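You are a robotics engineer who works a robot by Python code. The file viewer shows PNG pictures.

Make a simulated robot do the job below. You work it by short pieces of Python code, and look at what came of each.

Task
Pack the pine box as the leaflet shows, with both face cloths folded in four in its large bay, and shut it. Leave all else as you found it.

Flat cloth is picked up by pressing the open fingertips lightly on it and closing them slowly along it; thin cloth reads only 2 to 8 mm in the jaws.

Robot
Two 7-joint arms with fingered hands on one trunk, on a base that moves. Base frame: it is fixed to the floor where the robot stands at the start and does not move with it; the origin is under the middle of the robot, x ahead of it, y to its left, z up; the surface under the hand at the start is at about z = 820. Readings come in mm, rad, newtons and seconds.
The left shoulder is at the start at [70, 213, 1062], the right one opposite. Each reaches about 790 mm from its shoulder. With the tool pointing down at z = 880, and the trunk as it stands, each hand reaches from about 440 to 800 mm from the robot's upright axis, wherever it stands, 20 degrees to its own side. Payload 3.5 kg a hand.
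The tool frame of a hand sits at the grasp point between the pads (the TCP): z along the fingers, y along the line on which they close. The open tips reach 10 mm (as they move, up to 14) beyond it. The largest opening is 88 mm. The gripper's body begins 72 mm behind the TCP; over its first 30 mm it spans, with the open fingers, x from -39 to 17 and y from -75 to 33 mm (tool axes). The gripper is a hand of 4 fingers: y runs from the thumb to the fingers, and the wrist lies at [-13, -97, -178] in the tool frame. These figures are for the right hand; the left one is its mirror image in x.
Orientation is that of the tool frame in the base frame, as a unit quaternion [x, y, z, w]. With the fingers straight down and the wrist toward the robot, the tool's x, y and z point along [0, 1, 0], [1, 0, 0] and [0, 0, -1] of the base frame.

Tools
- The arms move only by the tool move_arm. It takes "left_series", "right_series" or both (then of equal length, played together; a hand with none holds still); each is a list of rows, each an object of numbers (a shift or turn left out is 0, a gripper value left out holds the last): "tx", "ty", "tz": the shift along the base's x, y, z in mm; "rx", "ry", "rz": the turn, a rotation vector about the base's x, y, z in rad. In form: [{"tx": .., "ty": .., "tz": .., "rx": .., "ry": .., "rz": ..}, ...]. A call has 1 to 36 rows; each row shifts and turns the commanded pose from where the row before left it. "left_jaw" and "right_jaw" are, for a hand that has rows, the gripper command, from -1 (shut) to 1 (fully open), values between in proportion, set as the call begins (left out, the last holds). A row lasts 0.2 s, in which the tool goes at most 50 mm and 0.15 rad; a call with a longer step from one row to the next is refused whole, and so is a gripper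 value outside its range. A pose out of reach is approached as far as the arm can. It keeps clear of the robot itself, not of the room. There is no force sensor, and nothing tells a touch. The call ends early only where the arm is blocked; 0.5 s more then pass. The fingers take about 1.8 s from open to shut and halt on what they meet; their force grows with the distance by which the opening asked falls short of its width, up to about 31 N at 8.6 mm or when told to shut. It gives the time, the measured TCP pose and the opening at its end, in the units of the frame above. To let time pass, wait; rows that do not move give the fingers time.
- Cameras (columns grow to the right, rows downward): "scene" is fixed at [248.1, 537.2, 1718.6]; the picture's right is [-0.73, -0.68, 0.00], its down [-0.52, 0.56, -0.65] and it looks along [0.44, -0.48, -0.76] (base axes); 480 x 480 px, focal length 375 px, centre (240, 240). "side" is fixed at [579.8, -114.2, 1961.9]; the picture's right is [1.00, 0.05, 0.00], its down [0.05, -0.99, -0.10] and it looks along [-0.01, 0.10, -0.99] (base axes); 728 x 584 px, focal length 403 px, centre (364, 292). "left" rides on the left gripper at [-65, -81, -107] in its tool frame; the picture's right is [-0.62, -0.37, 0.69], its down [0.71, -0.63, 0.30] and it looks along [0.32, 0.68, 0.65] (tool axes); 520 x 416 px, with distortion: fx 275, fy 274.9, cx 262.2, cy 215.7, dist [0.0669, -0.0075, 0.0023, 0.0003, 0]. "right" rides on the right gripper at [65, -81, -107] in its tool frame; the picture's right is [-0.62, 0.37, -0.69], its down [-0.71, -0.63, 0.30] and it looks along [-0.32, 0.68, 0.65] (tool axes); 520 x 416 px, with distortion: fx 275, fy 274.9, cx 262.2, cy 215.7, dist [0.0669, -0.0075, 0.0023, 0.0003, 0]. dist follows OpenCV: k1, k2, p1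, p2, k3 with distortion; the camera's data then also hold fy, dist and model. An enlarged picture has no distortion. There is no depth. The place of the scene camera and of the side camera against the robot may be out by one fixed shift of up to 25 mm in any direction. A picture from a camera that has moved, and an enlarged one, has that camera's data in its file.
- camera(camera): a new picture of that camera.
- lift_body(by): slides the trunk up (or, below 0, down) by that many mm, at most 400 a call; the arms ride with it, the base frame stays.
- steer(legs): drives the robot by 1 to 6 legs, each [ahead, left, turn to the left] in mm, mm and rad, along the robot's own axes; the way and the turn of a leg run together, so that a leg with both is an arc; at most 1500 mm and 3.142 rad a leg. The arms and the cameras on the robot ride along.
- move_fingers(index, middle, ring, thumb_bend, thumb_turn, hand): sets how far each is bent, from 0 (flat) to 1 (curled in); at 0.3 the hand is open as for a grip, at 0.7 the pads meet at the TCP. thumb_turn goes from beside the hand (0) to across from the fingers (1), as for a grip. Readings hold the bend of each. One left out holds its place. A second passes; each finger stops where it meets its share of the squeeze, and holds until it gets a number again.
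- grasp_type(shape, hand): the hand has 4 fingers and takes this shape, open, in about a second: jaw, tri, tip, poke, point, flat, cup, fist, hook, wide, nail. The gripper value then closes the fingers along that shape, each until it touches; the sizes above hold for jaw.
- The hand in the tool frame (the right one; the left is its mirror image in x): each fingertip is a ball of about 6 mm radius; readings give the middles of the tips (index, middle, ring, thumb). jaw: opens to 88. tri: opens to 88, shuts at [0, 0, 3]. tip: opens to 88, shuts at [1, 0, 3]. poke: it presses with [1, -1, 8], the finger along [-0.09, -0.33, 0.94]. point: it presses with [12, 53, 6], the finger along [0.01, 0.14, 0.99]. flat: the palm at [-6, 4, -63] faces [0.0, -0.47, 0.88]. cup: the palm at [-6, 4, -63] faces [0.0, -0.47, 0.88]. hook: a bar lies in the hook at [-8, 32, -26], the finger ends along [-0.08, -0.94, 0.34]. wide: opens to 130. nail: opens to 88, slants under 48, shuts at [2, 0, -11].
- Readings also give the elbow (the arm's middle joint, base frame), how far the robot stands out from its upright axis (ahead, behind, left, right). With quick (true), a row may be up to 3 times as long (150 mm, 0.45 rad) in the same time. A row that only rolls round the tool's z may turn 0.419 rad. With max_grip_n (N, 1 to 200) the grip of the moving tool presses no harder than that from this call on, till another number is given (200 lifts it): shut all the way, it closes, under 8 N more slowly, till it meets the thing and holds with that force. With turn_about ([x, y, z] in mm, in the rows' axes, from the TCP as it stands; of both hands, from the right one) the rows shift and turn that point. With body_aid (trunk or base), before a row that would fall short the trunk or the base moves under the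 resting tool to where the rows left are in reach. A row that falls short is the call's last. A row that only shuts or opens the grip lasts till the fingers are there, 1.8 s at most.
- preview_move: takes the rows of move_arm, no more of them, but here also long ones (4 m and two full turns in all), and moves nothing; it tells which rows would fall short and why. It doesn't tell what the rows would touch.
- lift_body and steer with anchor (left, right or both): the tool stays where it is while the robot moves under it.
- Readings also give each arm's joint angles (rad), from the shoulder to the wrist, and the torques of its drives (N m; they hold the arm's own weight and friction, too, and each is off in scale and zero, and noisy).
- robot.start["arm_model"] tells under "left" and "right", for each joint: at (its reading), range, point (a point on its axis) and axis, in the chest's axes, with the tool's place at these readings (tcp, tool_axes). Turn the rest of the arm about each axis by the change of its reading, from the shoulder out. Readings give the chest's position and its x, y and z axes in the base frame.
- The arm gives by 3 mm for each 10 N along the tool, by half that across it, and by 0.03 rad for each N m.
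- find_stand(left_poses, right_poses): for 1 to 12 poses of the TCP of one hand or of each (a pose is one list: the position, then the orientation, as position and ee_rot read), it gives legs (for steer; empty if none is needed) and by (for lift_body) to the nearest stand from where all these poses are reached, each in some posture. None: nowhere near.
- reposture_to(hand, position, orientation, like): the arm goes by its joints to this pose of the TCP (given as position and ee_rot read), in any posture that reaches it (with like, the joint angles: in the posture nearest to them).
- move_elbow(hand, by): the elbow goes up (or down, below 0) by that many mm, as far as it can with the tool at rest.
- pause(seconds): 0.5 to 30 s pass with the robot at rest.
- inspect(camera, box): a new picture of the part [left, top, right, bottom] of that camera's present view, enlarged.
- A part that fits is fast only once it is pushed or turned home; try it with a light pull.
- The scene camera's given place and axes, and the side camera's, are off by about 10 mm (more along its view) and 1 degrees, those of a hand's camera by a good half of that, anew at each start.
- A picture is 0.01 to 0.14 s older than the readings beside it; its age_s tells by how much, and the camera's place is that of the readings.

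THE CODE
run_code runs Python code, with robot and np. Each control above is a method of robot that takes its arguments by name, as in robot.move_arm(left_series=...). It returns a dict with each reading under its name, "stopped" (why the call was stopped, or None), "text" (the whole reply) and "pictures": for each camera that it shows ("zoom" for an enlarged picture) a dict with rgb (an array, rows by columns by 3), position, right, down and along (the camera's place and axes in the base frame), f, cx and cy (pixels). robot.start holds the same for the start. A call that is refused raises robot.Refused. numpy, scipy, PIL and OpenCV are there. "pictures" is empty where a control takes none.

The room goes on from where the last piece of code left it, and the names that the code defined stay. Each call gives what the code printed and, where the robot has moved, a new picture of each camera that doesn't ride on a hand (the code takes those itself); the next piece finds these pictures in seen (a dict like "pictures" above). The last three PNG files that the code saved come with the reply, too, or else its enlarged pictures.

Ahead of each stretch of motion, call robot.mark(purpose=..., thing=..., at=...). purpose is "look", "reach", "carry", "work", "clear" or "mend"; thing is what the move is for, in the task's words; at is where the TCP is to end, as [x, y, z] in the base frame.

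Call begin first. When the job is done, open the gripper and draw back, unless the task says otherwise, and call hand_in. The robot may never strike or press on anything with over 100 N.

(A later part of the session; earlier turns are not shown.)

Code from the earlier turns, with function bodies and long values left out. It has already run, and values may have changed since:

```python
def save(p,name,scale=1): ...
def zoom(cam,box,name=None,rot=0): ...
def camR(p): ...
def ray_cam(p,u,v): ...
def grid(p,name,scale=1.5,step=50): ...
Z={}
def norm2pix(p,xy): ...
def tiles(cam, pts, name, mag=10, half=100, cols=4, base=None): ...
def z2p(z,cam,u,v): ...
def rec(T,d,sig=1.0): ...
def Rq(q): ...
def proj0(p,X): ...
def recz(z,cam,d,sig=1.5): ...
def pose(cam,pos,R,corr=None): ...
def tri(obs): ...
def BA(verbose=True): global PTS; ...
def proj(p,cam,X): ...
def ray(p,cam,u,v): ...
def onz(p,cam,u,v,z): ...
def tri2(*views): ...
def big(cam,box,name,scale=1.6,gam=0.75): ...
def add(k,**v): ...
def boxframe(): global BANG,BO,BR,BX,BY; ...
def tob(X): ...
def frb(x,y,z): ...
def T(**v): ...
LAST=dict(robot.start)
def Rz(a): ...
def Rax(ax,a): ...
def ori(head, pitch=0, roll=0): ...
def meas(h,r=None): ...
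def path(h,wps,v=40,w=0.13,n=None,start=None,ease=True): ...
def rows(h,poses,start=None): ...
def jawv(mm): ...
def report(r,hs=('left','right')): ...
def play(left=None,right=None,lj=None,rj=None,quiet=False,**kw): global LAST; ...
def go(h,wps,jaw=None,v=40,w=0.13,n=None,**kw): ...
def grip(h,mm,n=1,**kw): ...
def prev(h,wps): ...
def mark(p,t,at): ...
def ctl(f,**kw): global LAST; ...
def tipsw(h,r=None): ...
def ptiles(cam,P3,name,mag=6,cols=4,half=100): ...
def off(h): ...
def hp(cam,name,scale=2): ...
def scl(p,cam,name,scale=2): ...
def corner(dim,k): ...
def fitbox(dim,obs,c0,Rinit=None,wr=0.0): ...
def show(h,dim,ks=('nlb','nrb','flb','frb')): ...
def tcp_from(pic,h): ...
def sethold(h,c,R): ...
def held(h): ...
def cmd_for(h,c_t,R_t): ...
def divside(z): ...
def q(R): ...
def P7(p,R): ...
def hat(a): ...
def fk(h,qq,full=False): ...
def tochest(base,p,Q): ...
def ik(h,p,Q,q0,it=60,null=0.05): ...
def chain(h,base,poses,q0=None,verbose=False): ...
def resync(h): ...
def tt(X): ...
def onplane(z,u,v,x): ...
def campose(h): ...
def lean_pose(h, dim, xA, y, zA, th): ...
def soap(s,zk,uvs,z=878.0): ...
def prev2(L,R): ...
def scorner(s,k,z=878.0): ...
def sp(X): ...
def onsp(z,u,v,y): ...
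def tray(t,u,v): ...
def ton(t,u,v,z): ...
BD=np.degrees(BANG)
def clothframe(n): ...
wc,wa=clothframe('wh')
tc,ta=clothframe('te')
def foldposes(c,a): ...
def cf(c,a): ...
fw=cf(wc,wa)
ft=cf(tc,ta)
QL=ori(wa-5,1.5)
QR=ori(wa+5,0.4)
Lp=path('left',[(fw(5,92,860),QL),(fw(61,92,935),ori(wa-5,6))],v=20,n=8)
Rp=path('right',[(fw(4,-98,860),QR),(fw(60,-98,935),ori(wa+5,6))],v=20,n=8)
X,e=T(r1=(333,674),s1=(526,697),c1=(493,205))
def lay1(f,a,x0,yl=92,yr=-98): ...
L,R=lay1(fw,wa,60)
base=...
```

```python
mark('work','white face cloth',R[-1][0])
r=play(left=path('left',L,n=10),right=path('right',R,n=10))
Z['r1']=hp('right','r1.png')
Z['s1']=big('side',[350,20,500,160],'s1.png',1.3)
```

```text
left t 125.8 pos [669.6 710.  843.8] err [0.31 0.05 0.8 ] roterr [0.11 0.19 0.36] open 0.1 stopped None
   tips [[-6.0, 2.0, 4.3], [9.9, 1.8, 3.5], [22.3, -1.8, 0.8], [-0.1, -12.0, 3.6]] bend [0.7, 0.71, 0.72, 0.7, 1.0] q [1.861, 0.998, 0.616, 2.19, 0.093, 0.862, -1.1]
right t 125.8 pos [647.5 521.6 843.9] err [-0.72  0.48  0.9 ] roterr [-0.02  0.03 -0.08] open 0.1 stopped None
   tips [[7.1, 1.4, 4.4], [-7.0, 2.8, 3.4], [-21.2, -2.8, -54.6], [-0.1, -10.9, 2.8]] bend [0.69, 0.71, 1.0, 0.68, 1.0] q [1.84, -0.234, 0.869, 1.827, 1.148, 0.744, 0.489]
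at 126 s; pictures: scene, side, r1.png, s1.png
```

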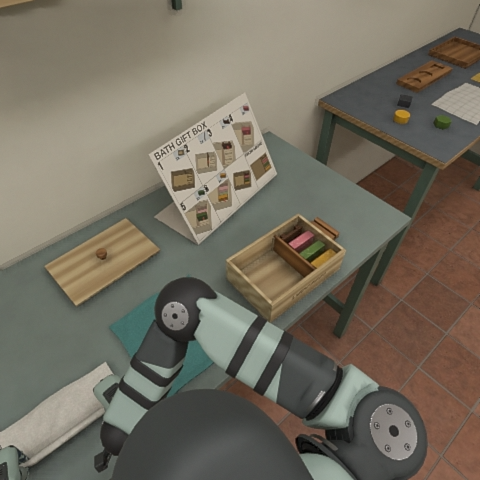

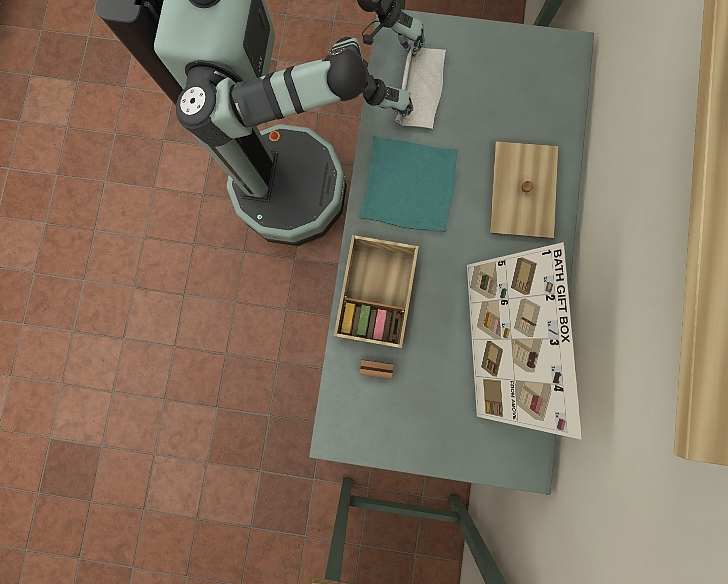

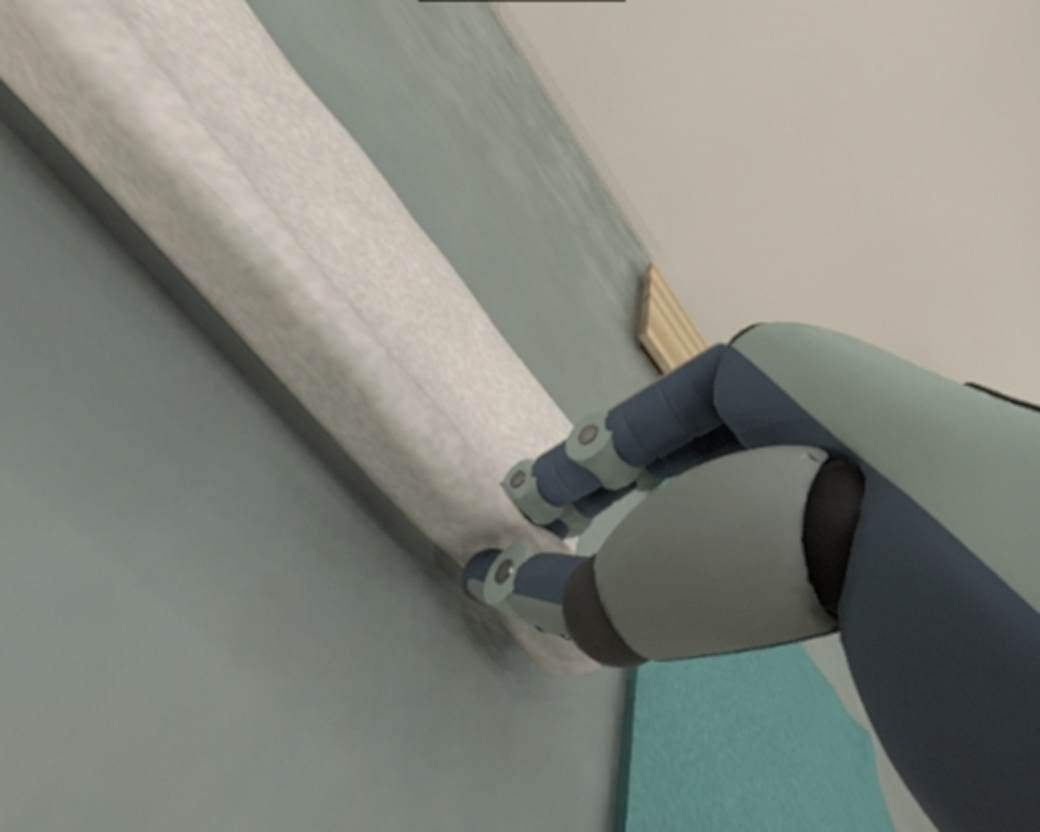

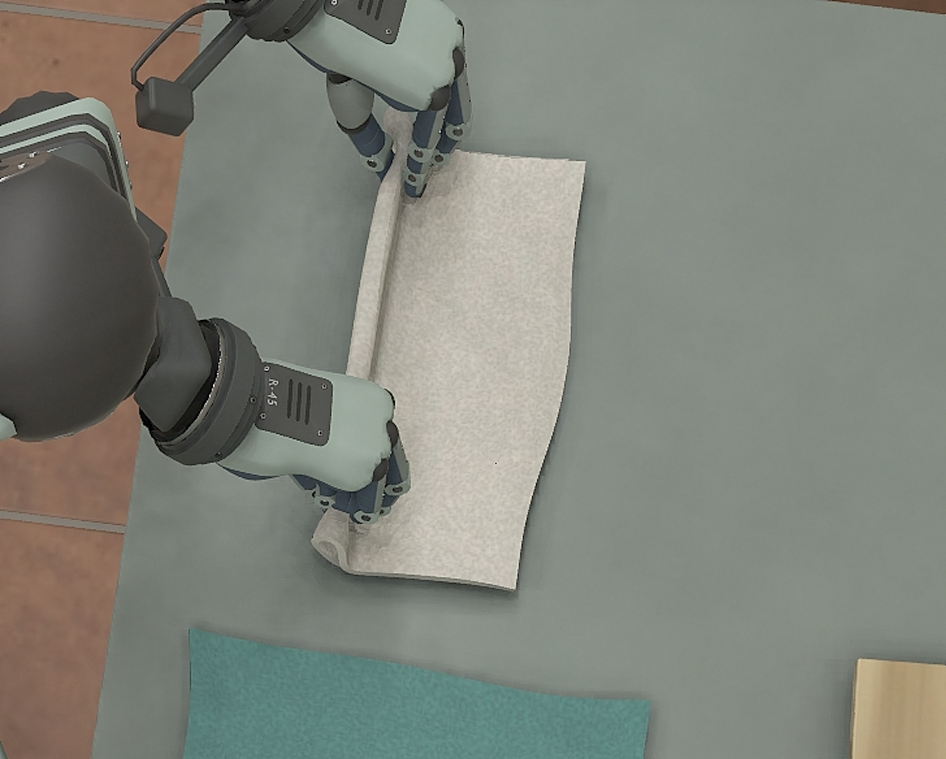

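```python
def rel1(f,a,x1,yl=92,yr=-98):
    W=[(x1-3,843,14),(x1-9,844,14),(x1-16,846,13),(x1-23,850,12),(x1-29,860,10)]
    L=[(f(x+1,yl,z),ori(a-5,p)) for x,z,p in W]; R=[(f(x,yr,z),ori(a+5,p)) for x,z,p in W]
    return L,R
L,R=rel1(fw,wa,-44)
L+=path('left',[(fw(-74,110,890),ori(wa-5,4)),(fw(-70,175,915),ori(wa-5,0))],start=L[-1],n=4)
R+=path('right',[(fw(-72,-98,890),ori(wa+12,4)),(fw(-60,-98,915),ori(wa+25,0))],start=R[-1],n=4)
mark('clear','white face cloth',R[-1][0])
r=play(left=L,right=R,lj=60,rj=60)
Z['r1']=hp('right','r1.png')
Z['s1']=big('side',[350,20,500,160],'s1.png',1.3)
Z['c1']=big('scene',[0,320,160,480],'c1.png',1.6)
```

```text
left t 128.0 pos [651.3 795.9 912.6] err [ 0.09  0.57 -2.4 ] roterr [-0.02 -0.16  0.03] open 61.6 stopped None
   tips [[-4.7, 35.8, 3.9], [8.5, 35.4, 3.3], [23.5, 37.3, 0.5], [-0.7, -37.0, 3.5]] bend [0.43, 0.43, 0.43, 0.42, 0.99] q [2.358, 1.264, 0.593, 2.192, 0.766, 0.368, -0.93]
right t 128.0 pos [630.4 522.3 916.9] err [-1.91 -0.51  1.9 ] roterr [0.2  0.28 0.44] open 59.6 stopped None
   tips [[6.9, 35.8, 4.1], [-6.7, 36.1, 2.5], [-21.0, -4.7, -46.2], [-0.3, -37.4, 1.3]] bend [0.43, 0.43, 0.95, 0.44, 0.99] q [2.028, 0.11, 1.037, 1.962, 0.84, 0.386, -0.199]
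at 128 s; pictures: scene, side, r1.png, s1.png, c1.png
```

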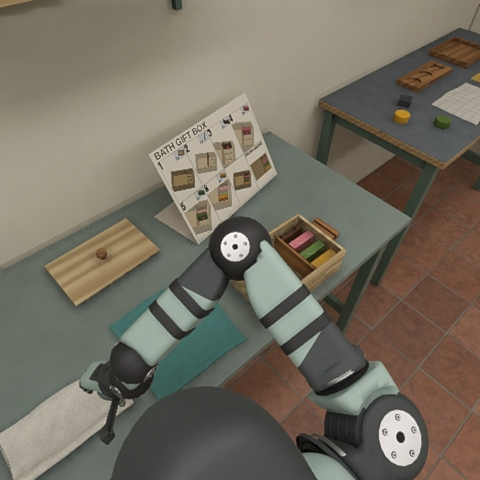

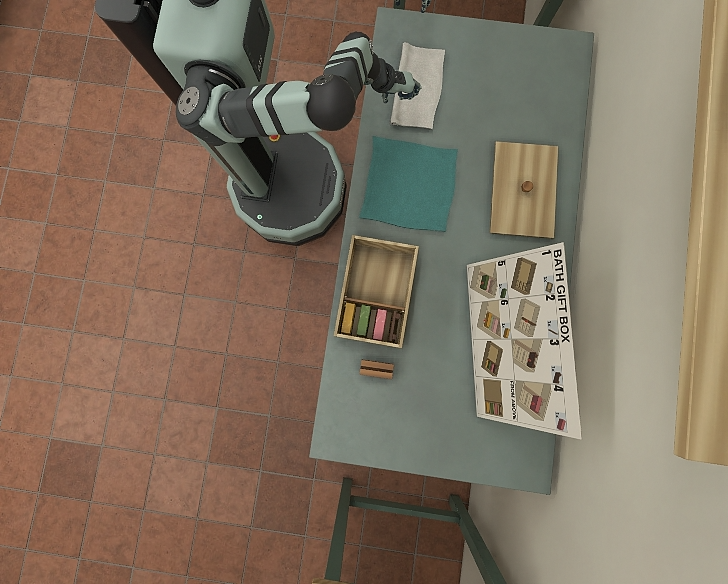

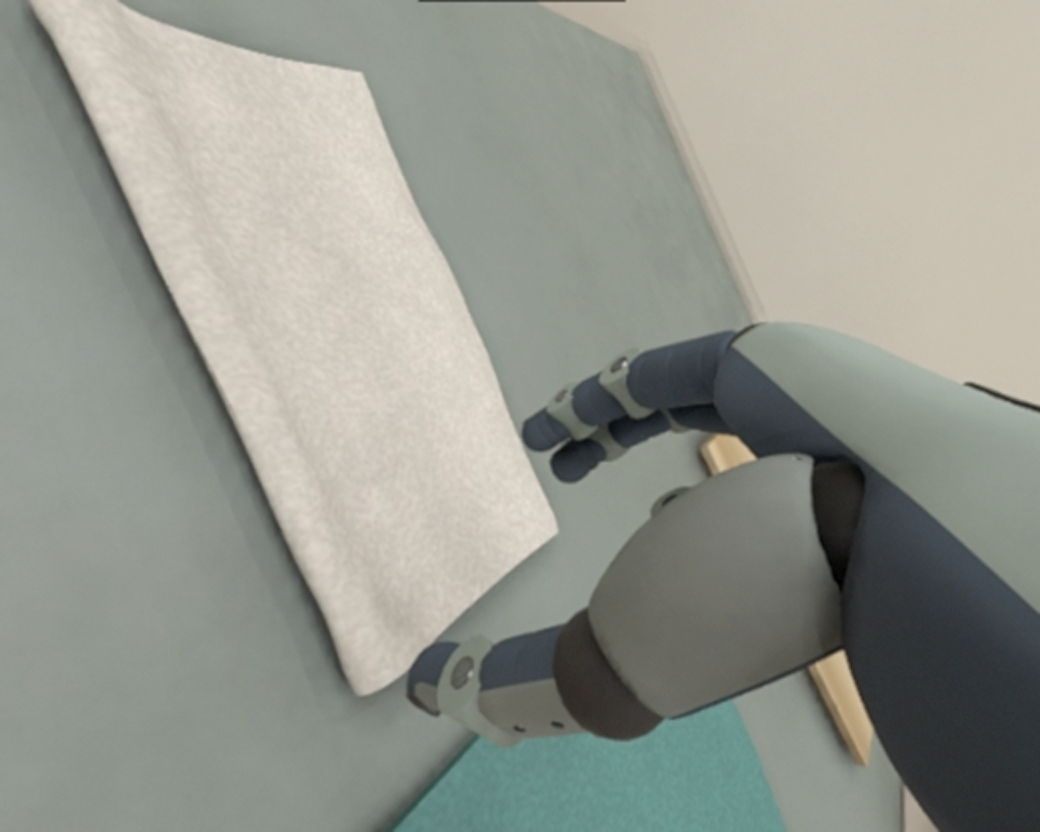

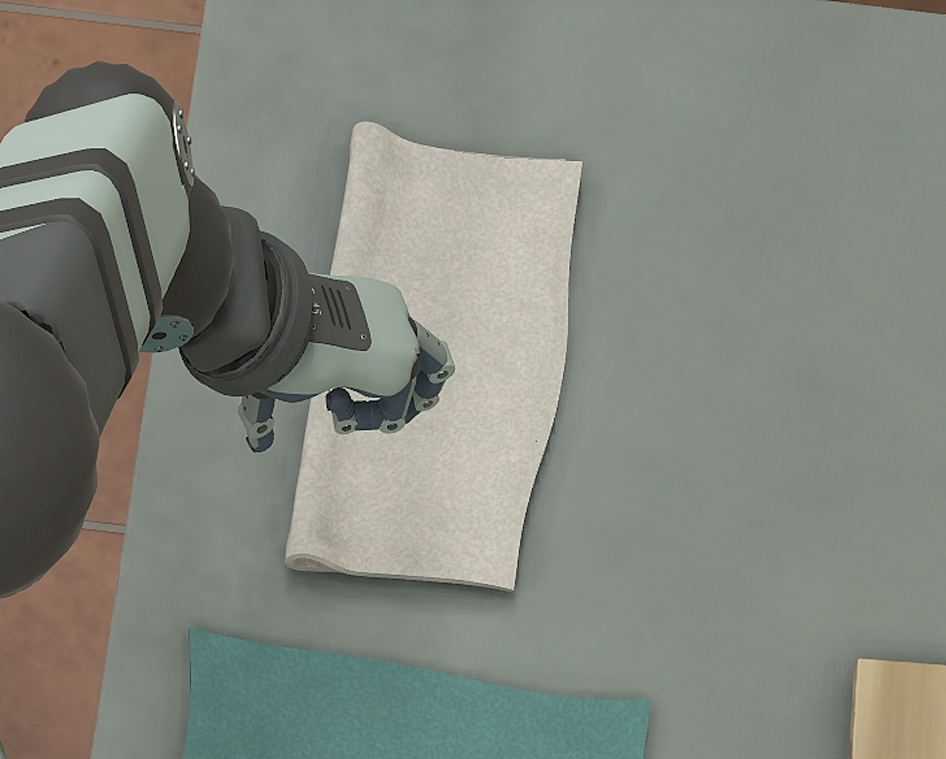

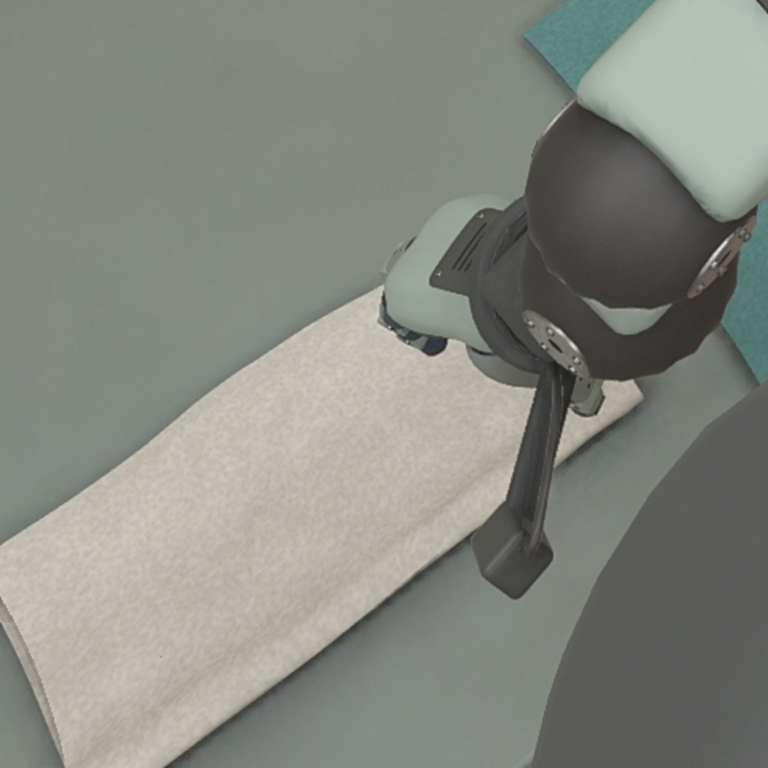

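```python
z=Z['s1']
for k,uv,zz in [('nl',(352,130),832),('fl',(582,161),827),('fr',(514,589),827),('nr',(286,562),832),('fm',(565,365),827),('nm',(322,335),832)]:
    X=onz(z,'side',*uv,zz); PTS['ws_'+k]=X; print(k,X,(Rz(-wa)@(X-wc)).round(1))
sc,sa=clothframe('ws'); print(sc,sa); fs=cf(sc,sa)
def basenow(): 
    x,y,h=LAST['robot x, y, heading']; return (x,y,np.degrees(h),LAST['chest position'][2])
base=basenow(); print(base)
for far in ('right','left'):
    s=1 if far=='right' else -1
    print('far',far)
    Rr=[(fs(40*s,-50,900),ori(sa+70)),(fs(40*s,0,870),ori(sa+90)),(fs(40*s,0,833),ori(sa+90)),(fs(40*s,0,1030),ori(sa+90))]
    Ll=[(fs(-40*s,100,900),ori(sa-60)),(fs(-40*s,0,870),ori(sa-90)),(fs(-40*s,0,833),ori(sa-90)),(fs(-40*s,0,1030),ori(sa-90))]
    chain('right',base,Rr,verbose=True); chain('left',base,Ll,verbose=True)
    prev2(Ll,Rr)
```

```text
nl [637.42 740.02 832.  ] [-77.9 118.5   8.4]
fl [765.42 731.59 827.  ] [ 50.3 123.7   3.4]
fr [738.65 482.24 827.  ] [  50.  -127.1    3.4]
nr [614.36 488.53 832.  ] [ -74.2 -134.     8.4]
fm [760.94 611.94 827.  ] [58.5  4.2  3.4]
nm [627.08 619.47 832.  ] [-75.4  -2.4   8.4]
[688.96 610.59 829.5 ] -4.511867558861587
(167.6, 526.8, np.float64(-5.271211715203574), 1162.1)
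far right
[725. 558. 900.] err 0.0 [ 1.79  0.07  0.99  1.25  0.41 -0.32 -1.36] margin 0.47 j2 elbow [ 360. -211.   51.]
[729. 607. 870.] err 0.0 [ 1.66 -0.19  0.86  0.8   0.28 -0.71 -1.57] margin 0.21 j2 elbow [ 354. -136.    6.]
[729. 607. 833.] err 0.0 [ 1.56 -0.23  0.79  0.71  0.21 -0.72 -1.56] margin 0.17 j2 elbow [ 350. -126.  -22.]
[ 729.  607. 1030.] err 0.0 [ 1.99 -0.15  0.93  0.9   0.32 -0.9  -1.4 ] margin 0.25 j2 elbow [ 338. -148.  103.]
[657. 713. 900.] err 0.0 [ 2.08  1.06  0.75  1.91  0.5  -0.24 -1.71] margin 0.60 j4 elbow [219. 460.  61.]
[649. 614. 870.] err 0.0 [ 1.96  0.63  0.67  1.73  0.25 -0.49 -1.88] margin 0.78 j4 elbow [306. 372.  75.]
[649. 614. 833.] err 0.0 [ 1.92  0.54  0.52  1.68  0.05 -0.46 -1.84] margin 0.84 j4 elbow [321. 352.  66.]
[ 649.  614. 1030.] err 0.0 [ 2.33  0.69  0.76  1.78  0.44 -0.75 -1.72] margin 0.64 j1 elbow [257. 383. 152.]
every row is in reach
far left
[645. 564. 900.] err 0.0 [ 1.85  0.19  1.05  1.66  0.45 -0.05 -1.25] margin 0.59 j2 elbow [ 355. -245.   68.]
[649. 614. 870.] err 0.0 [ 1.72  0.    1.06  1.34  0.43 -0.34 -1.59] margin 0.40 j2 elbow [ 362. -189.   30.]
[649. 614. 833.] err 0.0 [ 1.62 -0.02  1.04  1.27  0.42 -0.32 -1.65] margin 0.39 j2 elbow [ 363. -184.    2.]
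[ 649.  614. 1030.] err 0.0 [ 2.03  0.05  1.21  1.39  0.58 -0.56 -1.44] margin 0.46 j2 elbow [ 337. -203.  123.]
[737. 707. 900.] err 0.0 [ 2.01  0.79  0.66  1.55  0.31 -0.45 -1.63] margin 0.95 j1 elbow [276. 409.  75.]
[729. 607. 870.] err 0.0 [ 1.88  0.42  0.55  1.31  0.02 -0.74 -1.74] margin 0.82 j2 elbow [338. 317.  63.]
[729. 607. 833.] err 0.0 [ 1.81  0.36  0.45  1.24 -0.16 -0.72 -1.66] margin 0.76 j2 elbow [347. 303.  41.]
[ 729.  607. 1030.] err 0.0 [ 2.25  0.41  0.48  1.38 -0.05 -0.97 -1.5 ] margin 0.71 j1 elbow [298. 317. 156.]
every row is in reach
at 128 s; pictures: scene, side
```

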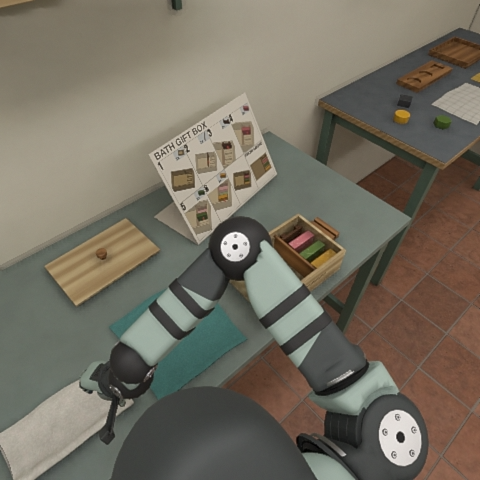

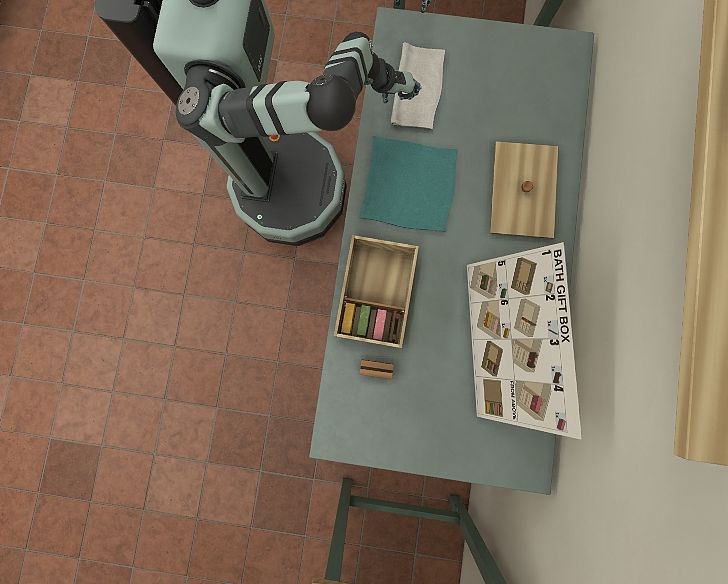

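```python
sa=-5.4; sc=sc+Rz(sa)@[3,0,0]; fs=cf(sc,sa)
for far in ('right','left'):
  s=1 if far=='right' else -1
  for d in (35,30,20):
    Rr=[(fs(d*s,-50,900),ori(sa+70)),(fs(d*s,0,870),ori(sa+90)),(fs(d*s,0,833),ori(sa+90))]
    Ll=[(fs(-d*s,100,900),ori(sa-60)),(fs(-d*s,0,870),ori(sa-90)),(fs(-d*s,0,833),ori(sa-90))]
    print(far,d,end=': '); prev2(Ll,Rr)
def pairposes(s,d=36):
    W=[(frb(-3,115,1030)),(frb(-3,118,950)),(frb(-3,28,845)),(frb(-3,25,960))]
    L=[(p-BX*d*s,ori(BD-90)) for p in W]; R=[(p+BX*d*s,ori(BD+90)) for p in W]
    L1,R1=foldposes(tc,ta); L1=L1[:5]; R1=R1[:5]
    W2=[ft(-5,0,880),ft(-5,0,833),ft(-5,0,1030)]
    ex=Rz(ta)[:,0]
    return L+L1+[(p-ex*d*s,ori(ta-90)) for p in W2]+L, R+R1+[(p+ex*d*s,ori(ta+90)) for p in W2]+R
for far in ('right','left'):
    s=1 if far=='right' else -1
    L,R=pairposes(s); res=[]
    for x in (100,150):
      for y in (130,180,230):
        for hd in (-5,-12):
            base=(x,y,hd,1160)
            a=chain('left',base,L); b=chain('right',base,R)
            res.append((round(min(m for e,m,j in a+b),2),round(max(e for e,m,j in a+b)),base,' '.join('%.2f(%d)'%(m,j+1) for e,m,j in a),' '.join('%.2f(%d)'%(m,j+1) for e,m,j in b)))
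    res.sort(key=lambda r:(-r[0],r[1])); print('far',far)
    for r in res[:3]: print(r[:3]); print('  L',r[3]); print('  R',r[4])
```

```text
right 35: every row is in reach
right 30: every row is in reach
right 20: every row is in reach
left 35: every row is in reach
left 30: every row is in reach
left 20: every row is in reach
far right
(np.float64(0.2), 0, (150, 230, -5, 1160))
  L 0.63(2) 0.62(2) 0.31(2) 0.35(2) 0.55(4) 0.61(4) 0.69(4) 0.39(4) 0.28(4) 0.82(4) 0.87(4) 0.65(1) 0.63(2) 0.62(2) 0.31(2) 0.35(2)
  R 0.77(1) 0.89(4) 0.98(2) 0.72(1) 0.35(2) 0.37(2) 0.39(2) 0.29(2) 0.27(2) 0.24(2) 0.20(2) 0.28(2) 0.76(1) 0.89(4) 0.97(2) 0.71(1)
(np.float64(0.03), 24, (150, 180, -5, 1160))
  L 0.70(4) 0.69(4) 0.46(2) 0.51(2) 0.56(4) 0.63(4) 0.70(4) 0.41(4) 0.30(4) 0.82(4) 0.87(4) 0.57(1) 0.70(4) 0.69(4) 0.46(2) 0.51(2)
  R 0.81(1) 0.84(2) 0.92(2) 0.78(1) 0.22(2) 0.24(2) 0.25(2) 0.18(2) 0.14(2) 0.06(2) 0.03(2) 0.10(2) 0.74(1) 0.81(2) 0.89(2) 0.76(1)
(np.float64(-0.05), 80, (150, 230, -12, 1160))
  L 0.70(4) 0.68(4) 0.48(2) 0.52(2) 0.45(4) 0.51(4) 0.58(4) 0.31(4) 0.19(4) 0.71(4) 0.76(4) 0.65(1) 0.70(4) 0.68(4) 0.48(2) 0.52(2)
  R 0.76(2) 0.73(2) 0.78(2) 0.81(1) 0.25(2) 0.27(2) 0.27(2) 0.29(2) 0.20(2) 0.03(2) -0.05(4) 0.05(2) 0.70(2) 0.68(2) 0.75(2) 0.79(2)
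far left
(np.float64(0.19), 0, (150, 230, -12, 1160))
  L 0.69(2) 0.69(2) 0.38(2) 0.42(2) 0.45(4) 0.51(4) 0.58(4) 0.31(4) 0.19(4) 1.01(4) 0.95(4) 0.62(1) 0.67(2) 0.67(2) 0.37(2) 0.42(2)
  R 0.69(4) 0.68(4) 0.76(4) 0.67(4) 0.25(2) 0.27(2) 0.27(2) 0.29(2) 0.20(2) 0.22(2) 0.20(2) 0.26(2) 0.70(4) 0.68(4) 0.76(4) 0.67(4)
(np.float64(0.17), 0, (150, 230, -5, 1160))
  L 0.50(2) 0.50(2) 0.17(2) 0.22(2) 0.54(4) 0.61(4) 0.69(4) 0.39(4) 0.28(4) 0.86(2) 0.78(2) 0.72(1) 0.48(2) 0.49(2) 0.17(2) 0.22(2)
  R 0.57(4) 0.56(4) 0.66(4) 0.57(4) 0.36(2) 0.37(2) 0.39(2) 0.29(2) 0.27(2) 0.38(2) 0.38(2) 0.45(2) 0.58(4) 0.56(4) 0.66(4) 0.57(4)
(np.float64(0.14), 0, (150, 180, -5, 1160))
  L 0.65(2) 0.64(2) 0.35(2) 0.40(2) 0.56(4) 0.62(4) 0.70(4) 0.41(4) 0.30(4) 0.87(4) 0.80(4) 0.68(1) 0.60(2) 0.61(2) 0.34(2) 0.39(2)
  R 0.58(4) 0.57(4) 0.62(4) 0.52(4) 0.22(2) 0.24(2) 0.25(2) 0.18(2) 0.14(2) 0.25(2) 0.23(2) 0.29(2) 0.59(4) 0.57(4) 0.62(4) 0.52(4)
at 128 s; pictures: scene, side
```

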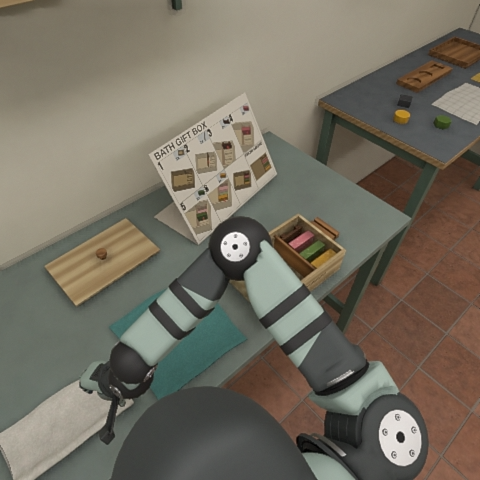

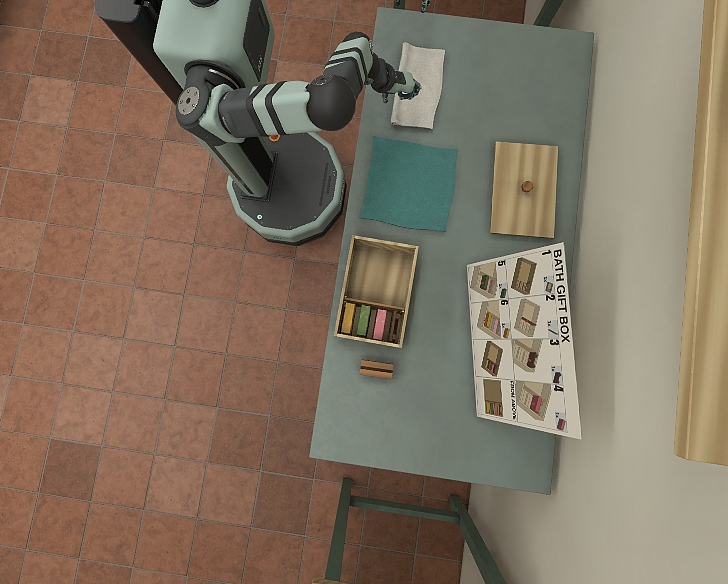

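```python
from scipy.spatial import cKDTree
def handpts(h,p,Q,op=60):
    g=lambda a,b,s=6: np.linspace(a,b,int((b-a)/s)+2)
    B=[np.array(np.meshgrid(g(-39,20),g(-41-op/4,41+op/4),g(-72,9))).reshape(3,-1).T,np.array(np.meshgrid(g(-41,19),g(-75,33),g(-109,-72))).reshape(3,-1).T]
    u=np.random.RandomState(0).randn(500,3); u/=np.linalg.norm(u,axis=1)[:,None]
    B+=[u*22+[65,-81,-107],u*12+[40,-78,-120],u*45+[-13,-65,-125],u*47+[-13,-97,-178]]
    X=np.vstack(B)
    if h=='left': X=X*[-1,1,1]
    return p+X@Q.T
def gap(L,R,op=60): return [round(float(cKDTree(handpts('left',*l,op)).query(handpts('right',*r,op))[0].min())) for l,r in zip(L,R)]
QL=ori(sa-90,1.0); QR=ori(sa+90,1.0)
Lp=path('left',[(fs(-48,80,900),ori(sa-65)),(fs(-42,10,870),QL),(fs(-40,0,850),QL)],n=14)
Rp=path('right',[(fs(25,-45,900),ori(sa+70)),(fs(35,-5,870),QR),(fs(34,0,850),QR)],n=14)
print(gap(Lp,Rp))
if min(gap(Lp,Rp))>=10:
    mark('reach','white face cloth',fs(34,0,833))
    r=play(left=Lp,right=Rp)
    Z['r1']=hp('right','r1.png'); Z['l1']=hp('left','l1.png')
    Z['s1']=big('side',[350,20,500,160],'s1.png',1.3)
    for h in ('left','right'): print(h,np.round([Rz(-sa)@(X-[sc[0],sc[1],0]) for X in tipsw(h)],1),LAST[h+'_joint torques'])
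```

```text
[148, 152, 138, 115, 95, 78, 67, 53, 35, 13, 9, 12, 15, 13]
at 128 s; pictures: none, as the robot has not moved
```

```python
Lp=path('left',[(fs(-54,80,900),ori(sa-68)),(fs(-46,12,872),QL),(fs(-40,0,850),QL)],n=14)
Rp=path('right',[(fs(28,-45,900),ori(sa+72)),(fs(38,-6,872),QR),(fs(34,0,850),QR)],n=14)
print(gap(Lp,Rp))
if min(gap(Lp,Rp))>=10:
    mark('reach','white face cloth',fs(34,0,833))
    r=play(left=Lp,right=Rp)
    Z['r1']=hp('right','r1.png'); Z['l1']=hp('left','l1.png')
    Z['s1']=big('side',[350,20,500,160],'s1.png',1.3)
    for h in ('left','right'): print(h,np.round([Rz(-sa)@(X-[sc[0],sc[1],0]) for X in tipsw(h)],1),LAST[h+'_joint torques'])
```

```text
[149, 154, 140, 118, 99, 83, 73, 60, 43, 23, 17, 20, 19, 13]
left t 131.2 pos [652.5 612.4 849.7] err [ 0.37 -1.68 -0.3 ] roterr [-0.26 -0.04 -0.22] open 61.6 stopped None
   tips [[-4.7, 35.8, 3.9], [8.5, 35.4, 3.3], [23.5, 37.3, 0.5], [-0.7, -37.0, 3.5]] bend [0.43, 0.43, 0.43, 0.42, 0.99] q [1.895, 0.641, 0.703, 1.696, 0.248, -0.487, -1.93]
right t 131.2 pos [723.2 607.9 850.8] err [-2.6   0.79  0.8 ] roterr [0.27 0.15 0.13] open 59.6 stopped None
   tips [[6.9, 35.8, 4.1], [-6.7, 36.1, 2.5], [-21.0, -4.7, -46.2], [-0.3, -37.4, 1.3]] bend [0.43, 0.43, 0.95, 0.44, 0.99] q [1.667, -0.157, 0.789, 0.904, 0.145, -0.637, -1.475]
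left [[-44.3 -37.5 846.6]
 [-31.1 -37.1 847.2]
 [-16.1 -39.  850. ]
 [-40.   35.3 845.4]] [14.03, -0.92, 6.38, -1.28, -0.78, -0.1, 0.02]
right [[ 24.3  36.4 847.5]
 [ 38.   36.7 849.1]
 [ 52.5  -5.1 896.8]
 [ 31.7 -36.8 848.7]] [15.74, 1.56, 4.12, -2.64, -0.93, 0.13, 0.0]
at 131 s; pictures: scene, side, r1.png, l1.png, s1.png
```

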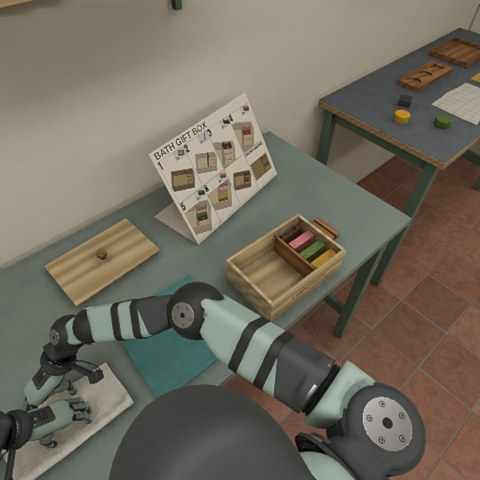

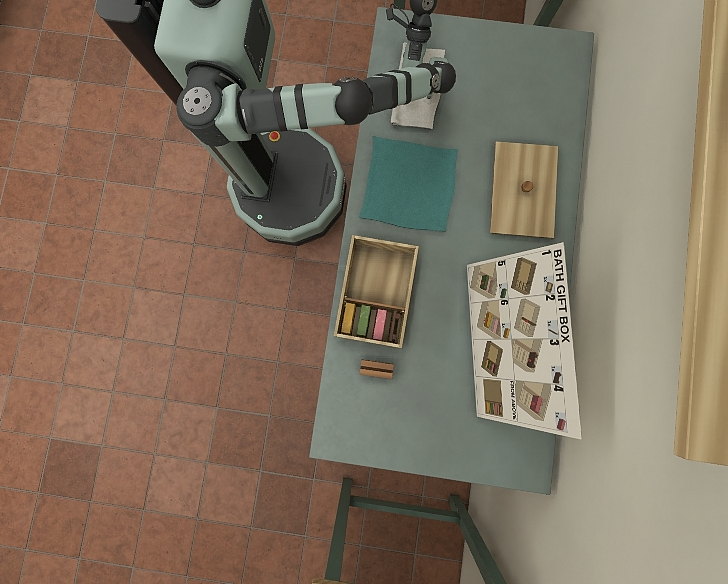

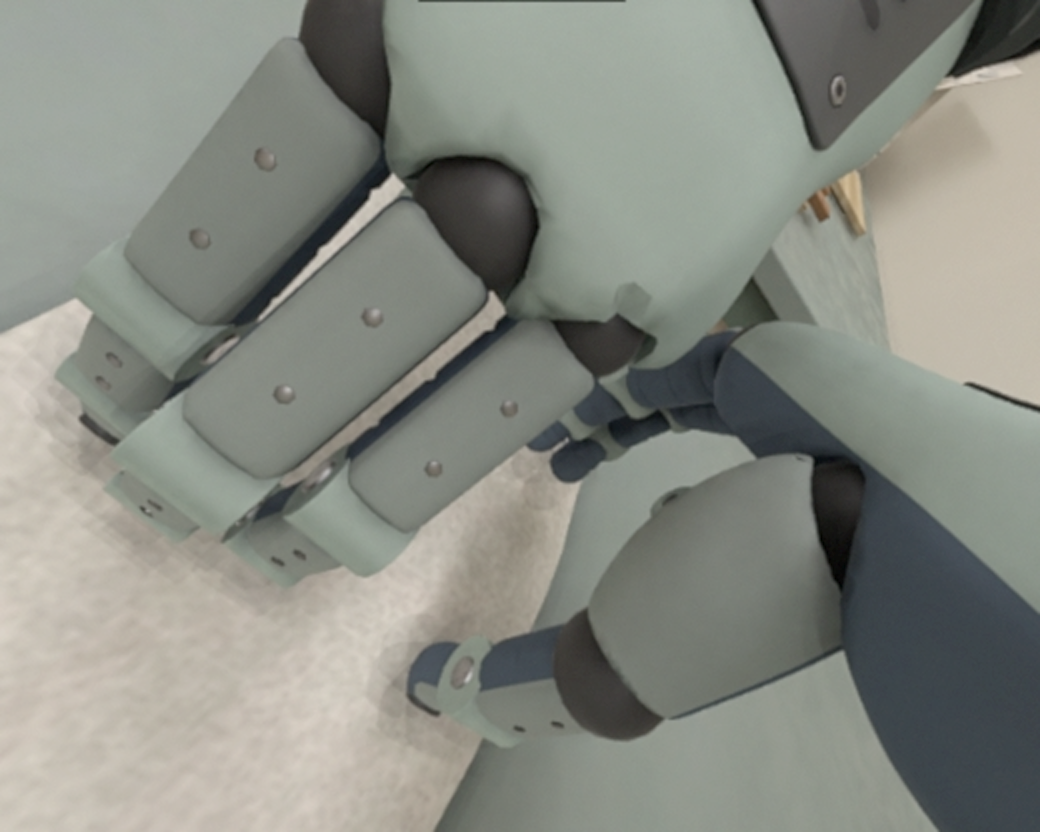

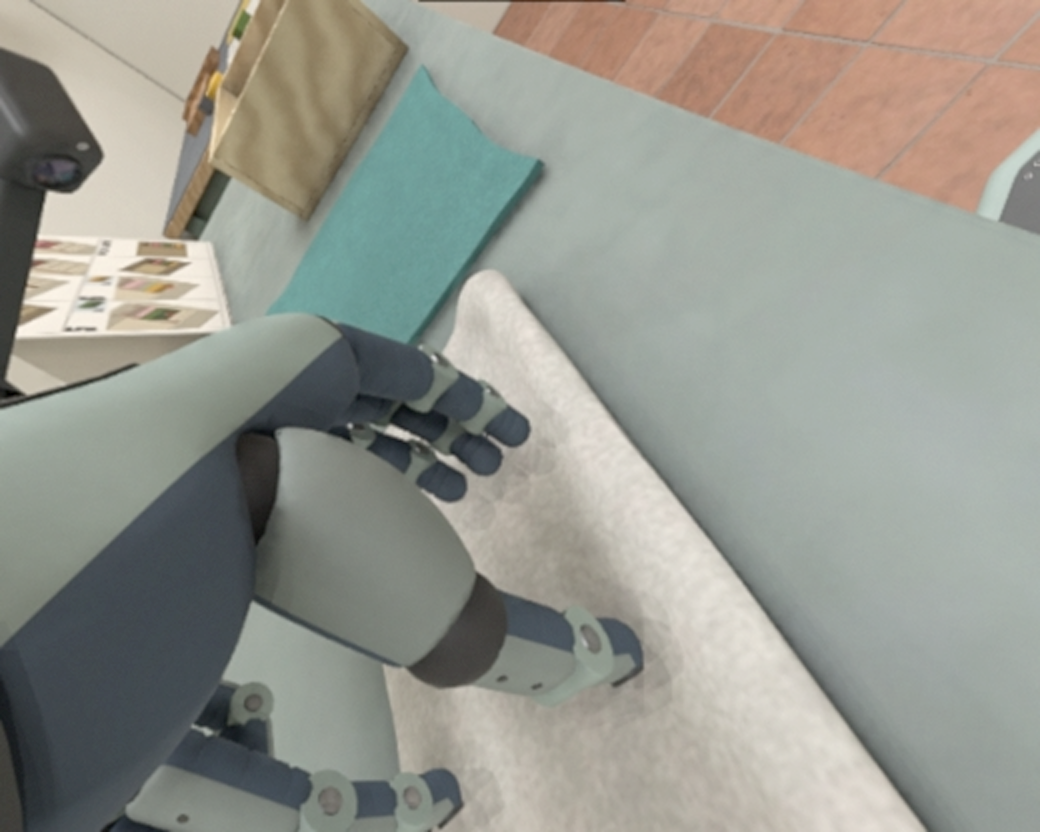

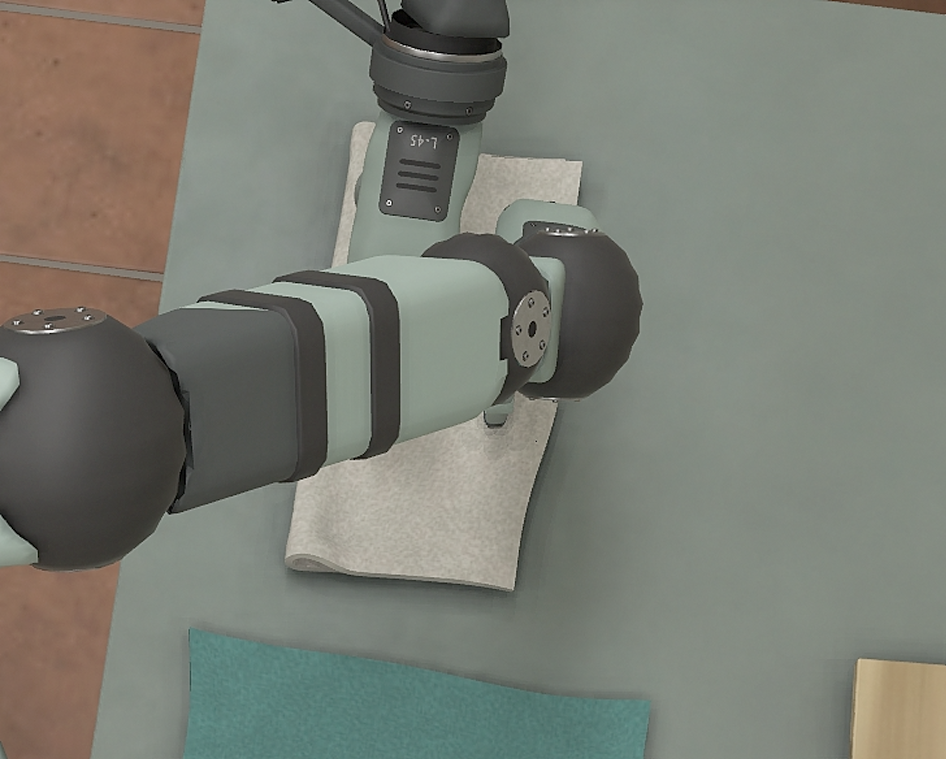

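```python
QL=ori(sa-90,0.3); QR=ori(sa+90,1.6)
mark('reach','white face cloth',fs(34,0,833))
Lp=[(fs(-40,0.5,z),QL) for z in (843,837,833.3)]
Rp=[(fs(35,0,z),QR) for z in (842.5,836.3,832.4)]
r=play(left=Lp,right=Rp)
Z['l1']=hp('left','l1.png')
for h in ('left','right'): print(h,np.round([Rz(-sa)@(X-[sc[0],sc[1],0]) for X in tipsw(h)],1),LAST[h+'_joint torques'])
```

```text
left t 132.2 pos [652.3 611.8 833.8] err [ 0.13 -2.77  0.5 ] roterr [-0.16 -0.01  0.01] open 60.9 stopped None
   tips [[-4.4, 35.3, 4.2], [8.5, 35.4, 3.3], [23.5, 37.3, 0.5], [-0.7, -37.0, 3.5]] bend [0.43, 0.43, 0.43, 0.42, 0.99] q [1.861, 0.618, 0.693, 1.674, 0.236, -0.466, -1.937]
right t 132.2 pos [727.2 606.6 834.4] err [ 0.41 -0.42  2.  ] roterr [0.24 0.18 0.13] open 59.7 stopped None
   tips [[7.4, 34.3, 4.7], [-6.7, 36.1, 2.5], [-21.0, -4.7, -46.2], [-0.3, -37.4, 1.3]] bend [0.43, 0.43, 0.95, 0.43, 0.99] q [1.609, -0.175, 0.771, 0.833, 0.12, -0.651, -1.489]
left [[-44.  -37.6 829.9]
 [-31.1 -37.7 830.8]
 [-16.1 -39.5 833.6]
 [-40.3  34.7 830. ]] [12.15, -2.01, 5.22, -1.48, -0.53, -0.15, -0.03]
right [[ 28.   34.  830.8]
 [ 42.1  35.8 833. ]
 [ 56.6  -6.5 880.4]
 [ 35.8 -37.7 831.9]] [13.64, 0.05, 2.93, -2.38, -0.6, -0.03, 0.04]
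at 132 s; pictures: scene, side, l1.png
```

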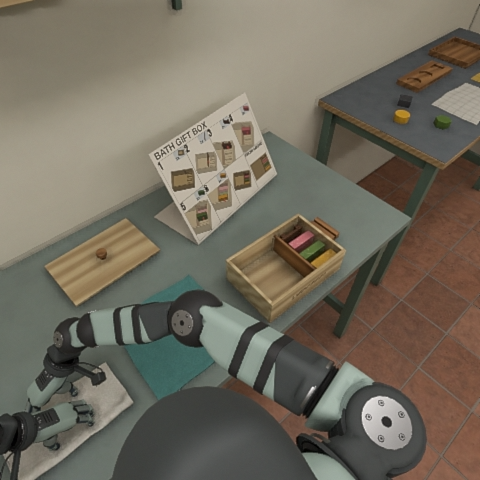

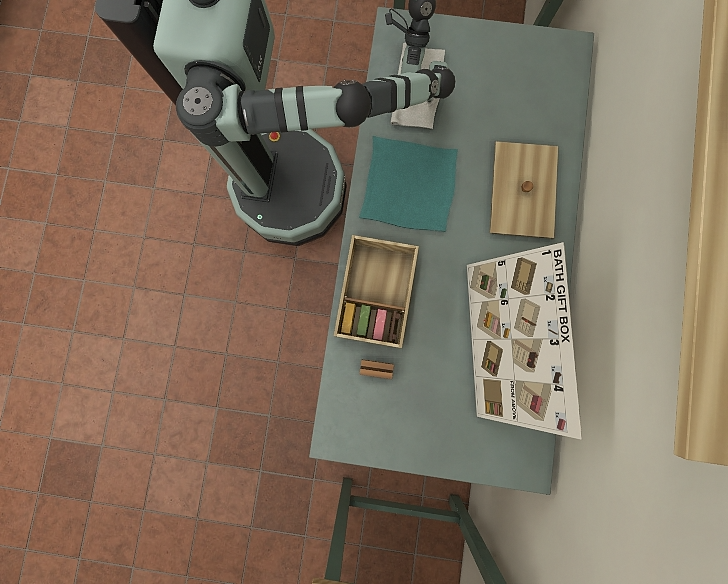

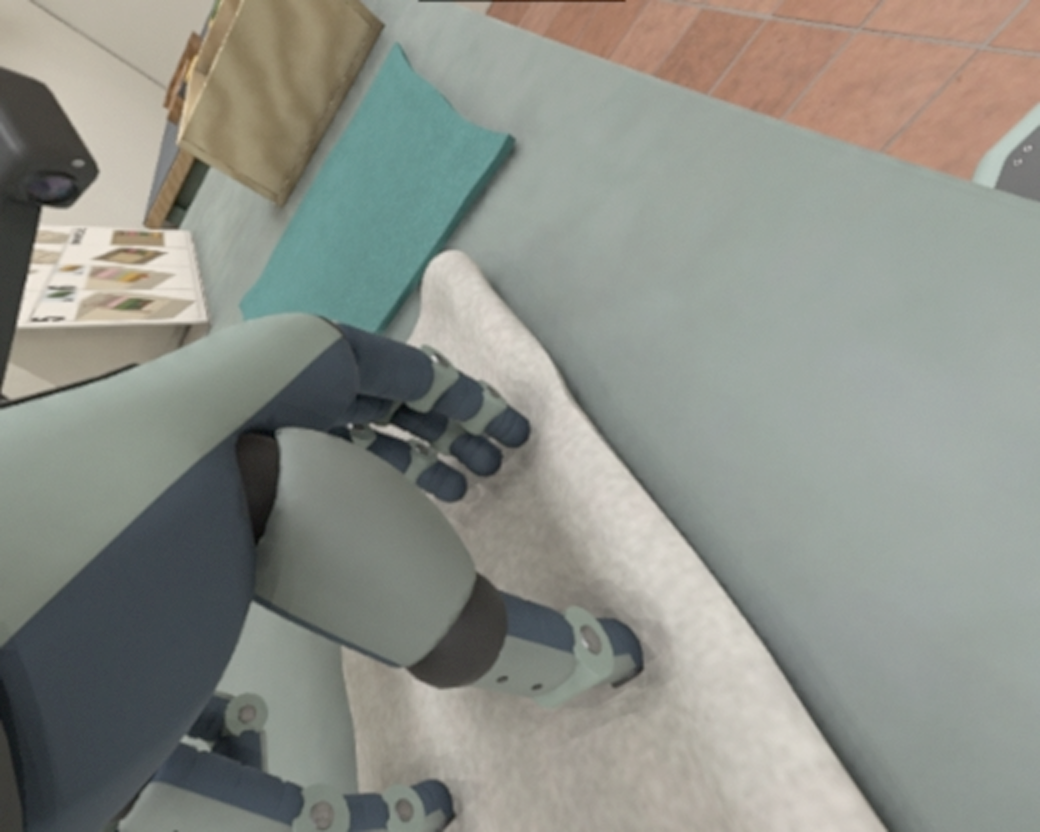

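```python
mark('work','white face cloth',fs(35,3.5,831))
Lp=[(fs(-40,0.5-3.0*(i+1)/11,831.8),QL) for i in range(11)]
Rp=[(fs(35,3.5*(i+1)/11,831.0),QR) for i in range(11)]
r=play(left=Lp,right=Rp,lj=0,rj=0,max_grip_n=7)
Z['l1']=hp('left','l1.png')
Z['s1']=big('side',[370,30,470,140],'s1.png',1.3)
Z['c1']=big('scene',[0,340,140,480],'c1.png',1.6)
for h in ('left','right'): print(h,np.round([Rz(-sa)@(X-[sc[0],sc[1],0]) for X in tipsw(h)],1),LAST[h+'_joint torques'])
```

```text
left t 134.9 pos [651.5 608.1 835.3] err [-0.39 -3.49  3.5 ] roterr [-0.18 -0.35 -0.1 ] open 0.8 stopped None
   tips [[-4.8, 2.7, 3.5], [9.1, 3.2, 3.8], [23.0, 0.8, 1.1], [0.4, -18.7, 2.4]] bend [0.69, 0.7, 0.71, 0.67, 1.0] q [1.861, 0.613, 0.696, 1.679, 0.232, -0.459, -1.934]
right t 134.9 pos [725.3 610.2 835.8] err [-1.82 -0.3   4.8 ] roterr [ 0.23 -0.16  0.01] open 1.5 stopped None
   tips [[8.2, 2.4, 4.9], [-7.2, 2.9, 4.1], [-21.0, -4.7, -46.2], [-0.4, -18.6, 3.0]] bend [0.7, 0.7, 0.95, 0.62, 1.0] q [1.609, -0.185, 0.77, 0.826, 0.12, -0.649, -1.485]
left [[-44.8  -8.7 831.8]
 [-30.9  -9.3 831.6]
 [-17.1  -6.9 834.4]
 [-39.6  12.7 832.8]] [10.99, -1.08, 3.1, -1.17, 0.35, -0.03, 0.01]
right [[ 25.    5.6 831. ]
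 [ 40.4   6.1 831.8]
 [ 54.1  -3.2 881.9]
 [ 33.6 -15.5 832.2]] [12.45, 1.37, 1.59, -2.24, 0.07, 0.17, -0.06]
at 135 s; pictures: scene, side, l1.png, s1.png, c1.png
```

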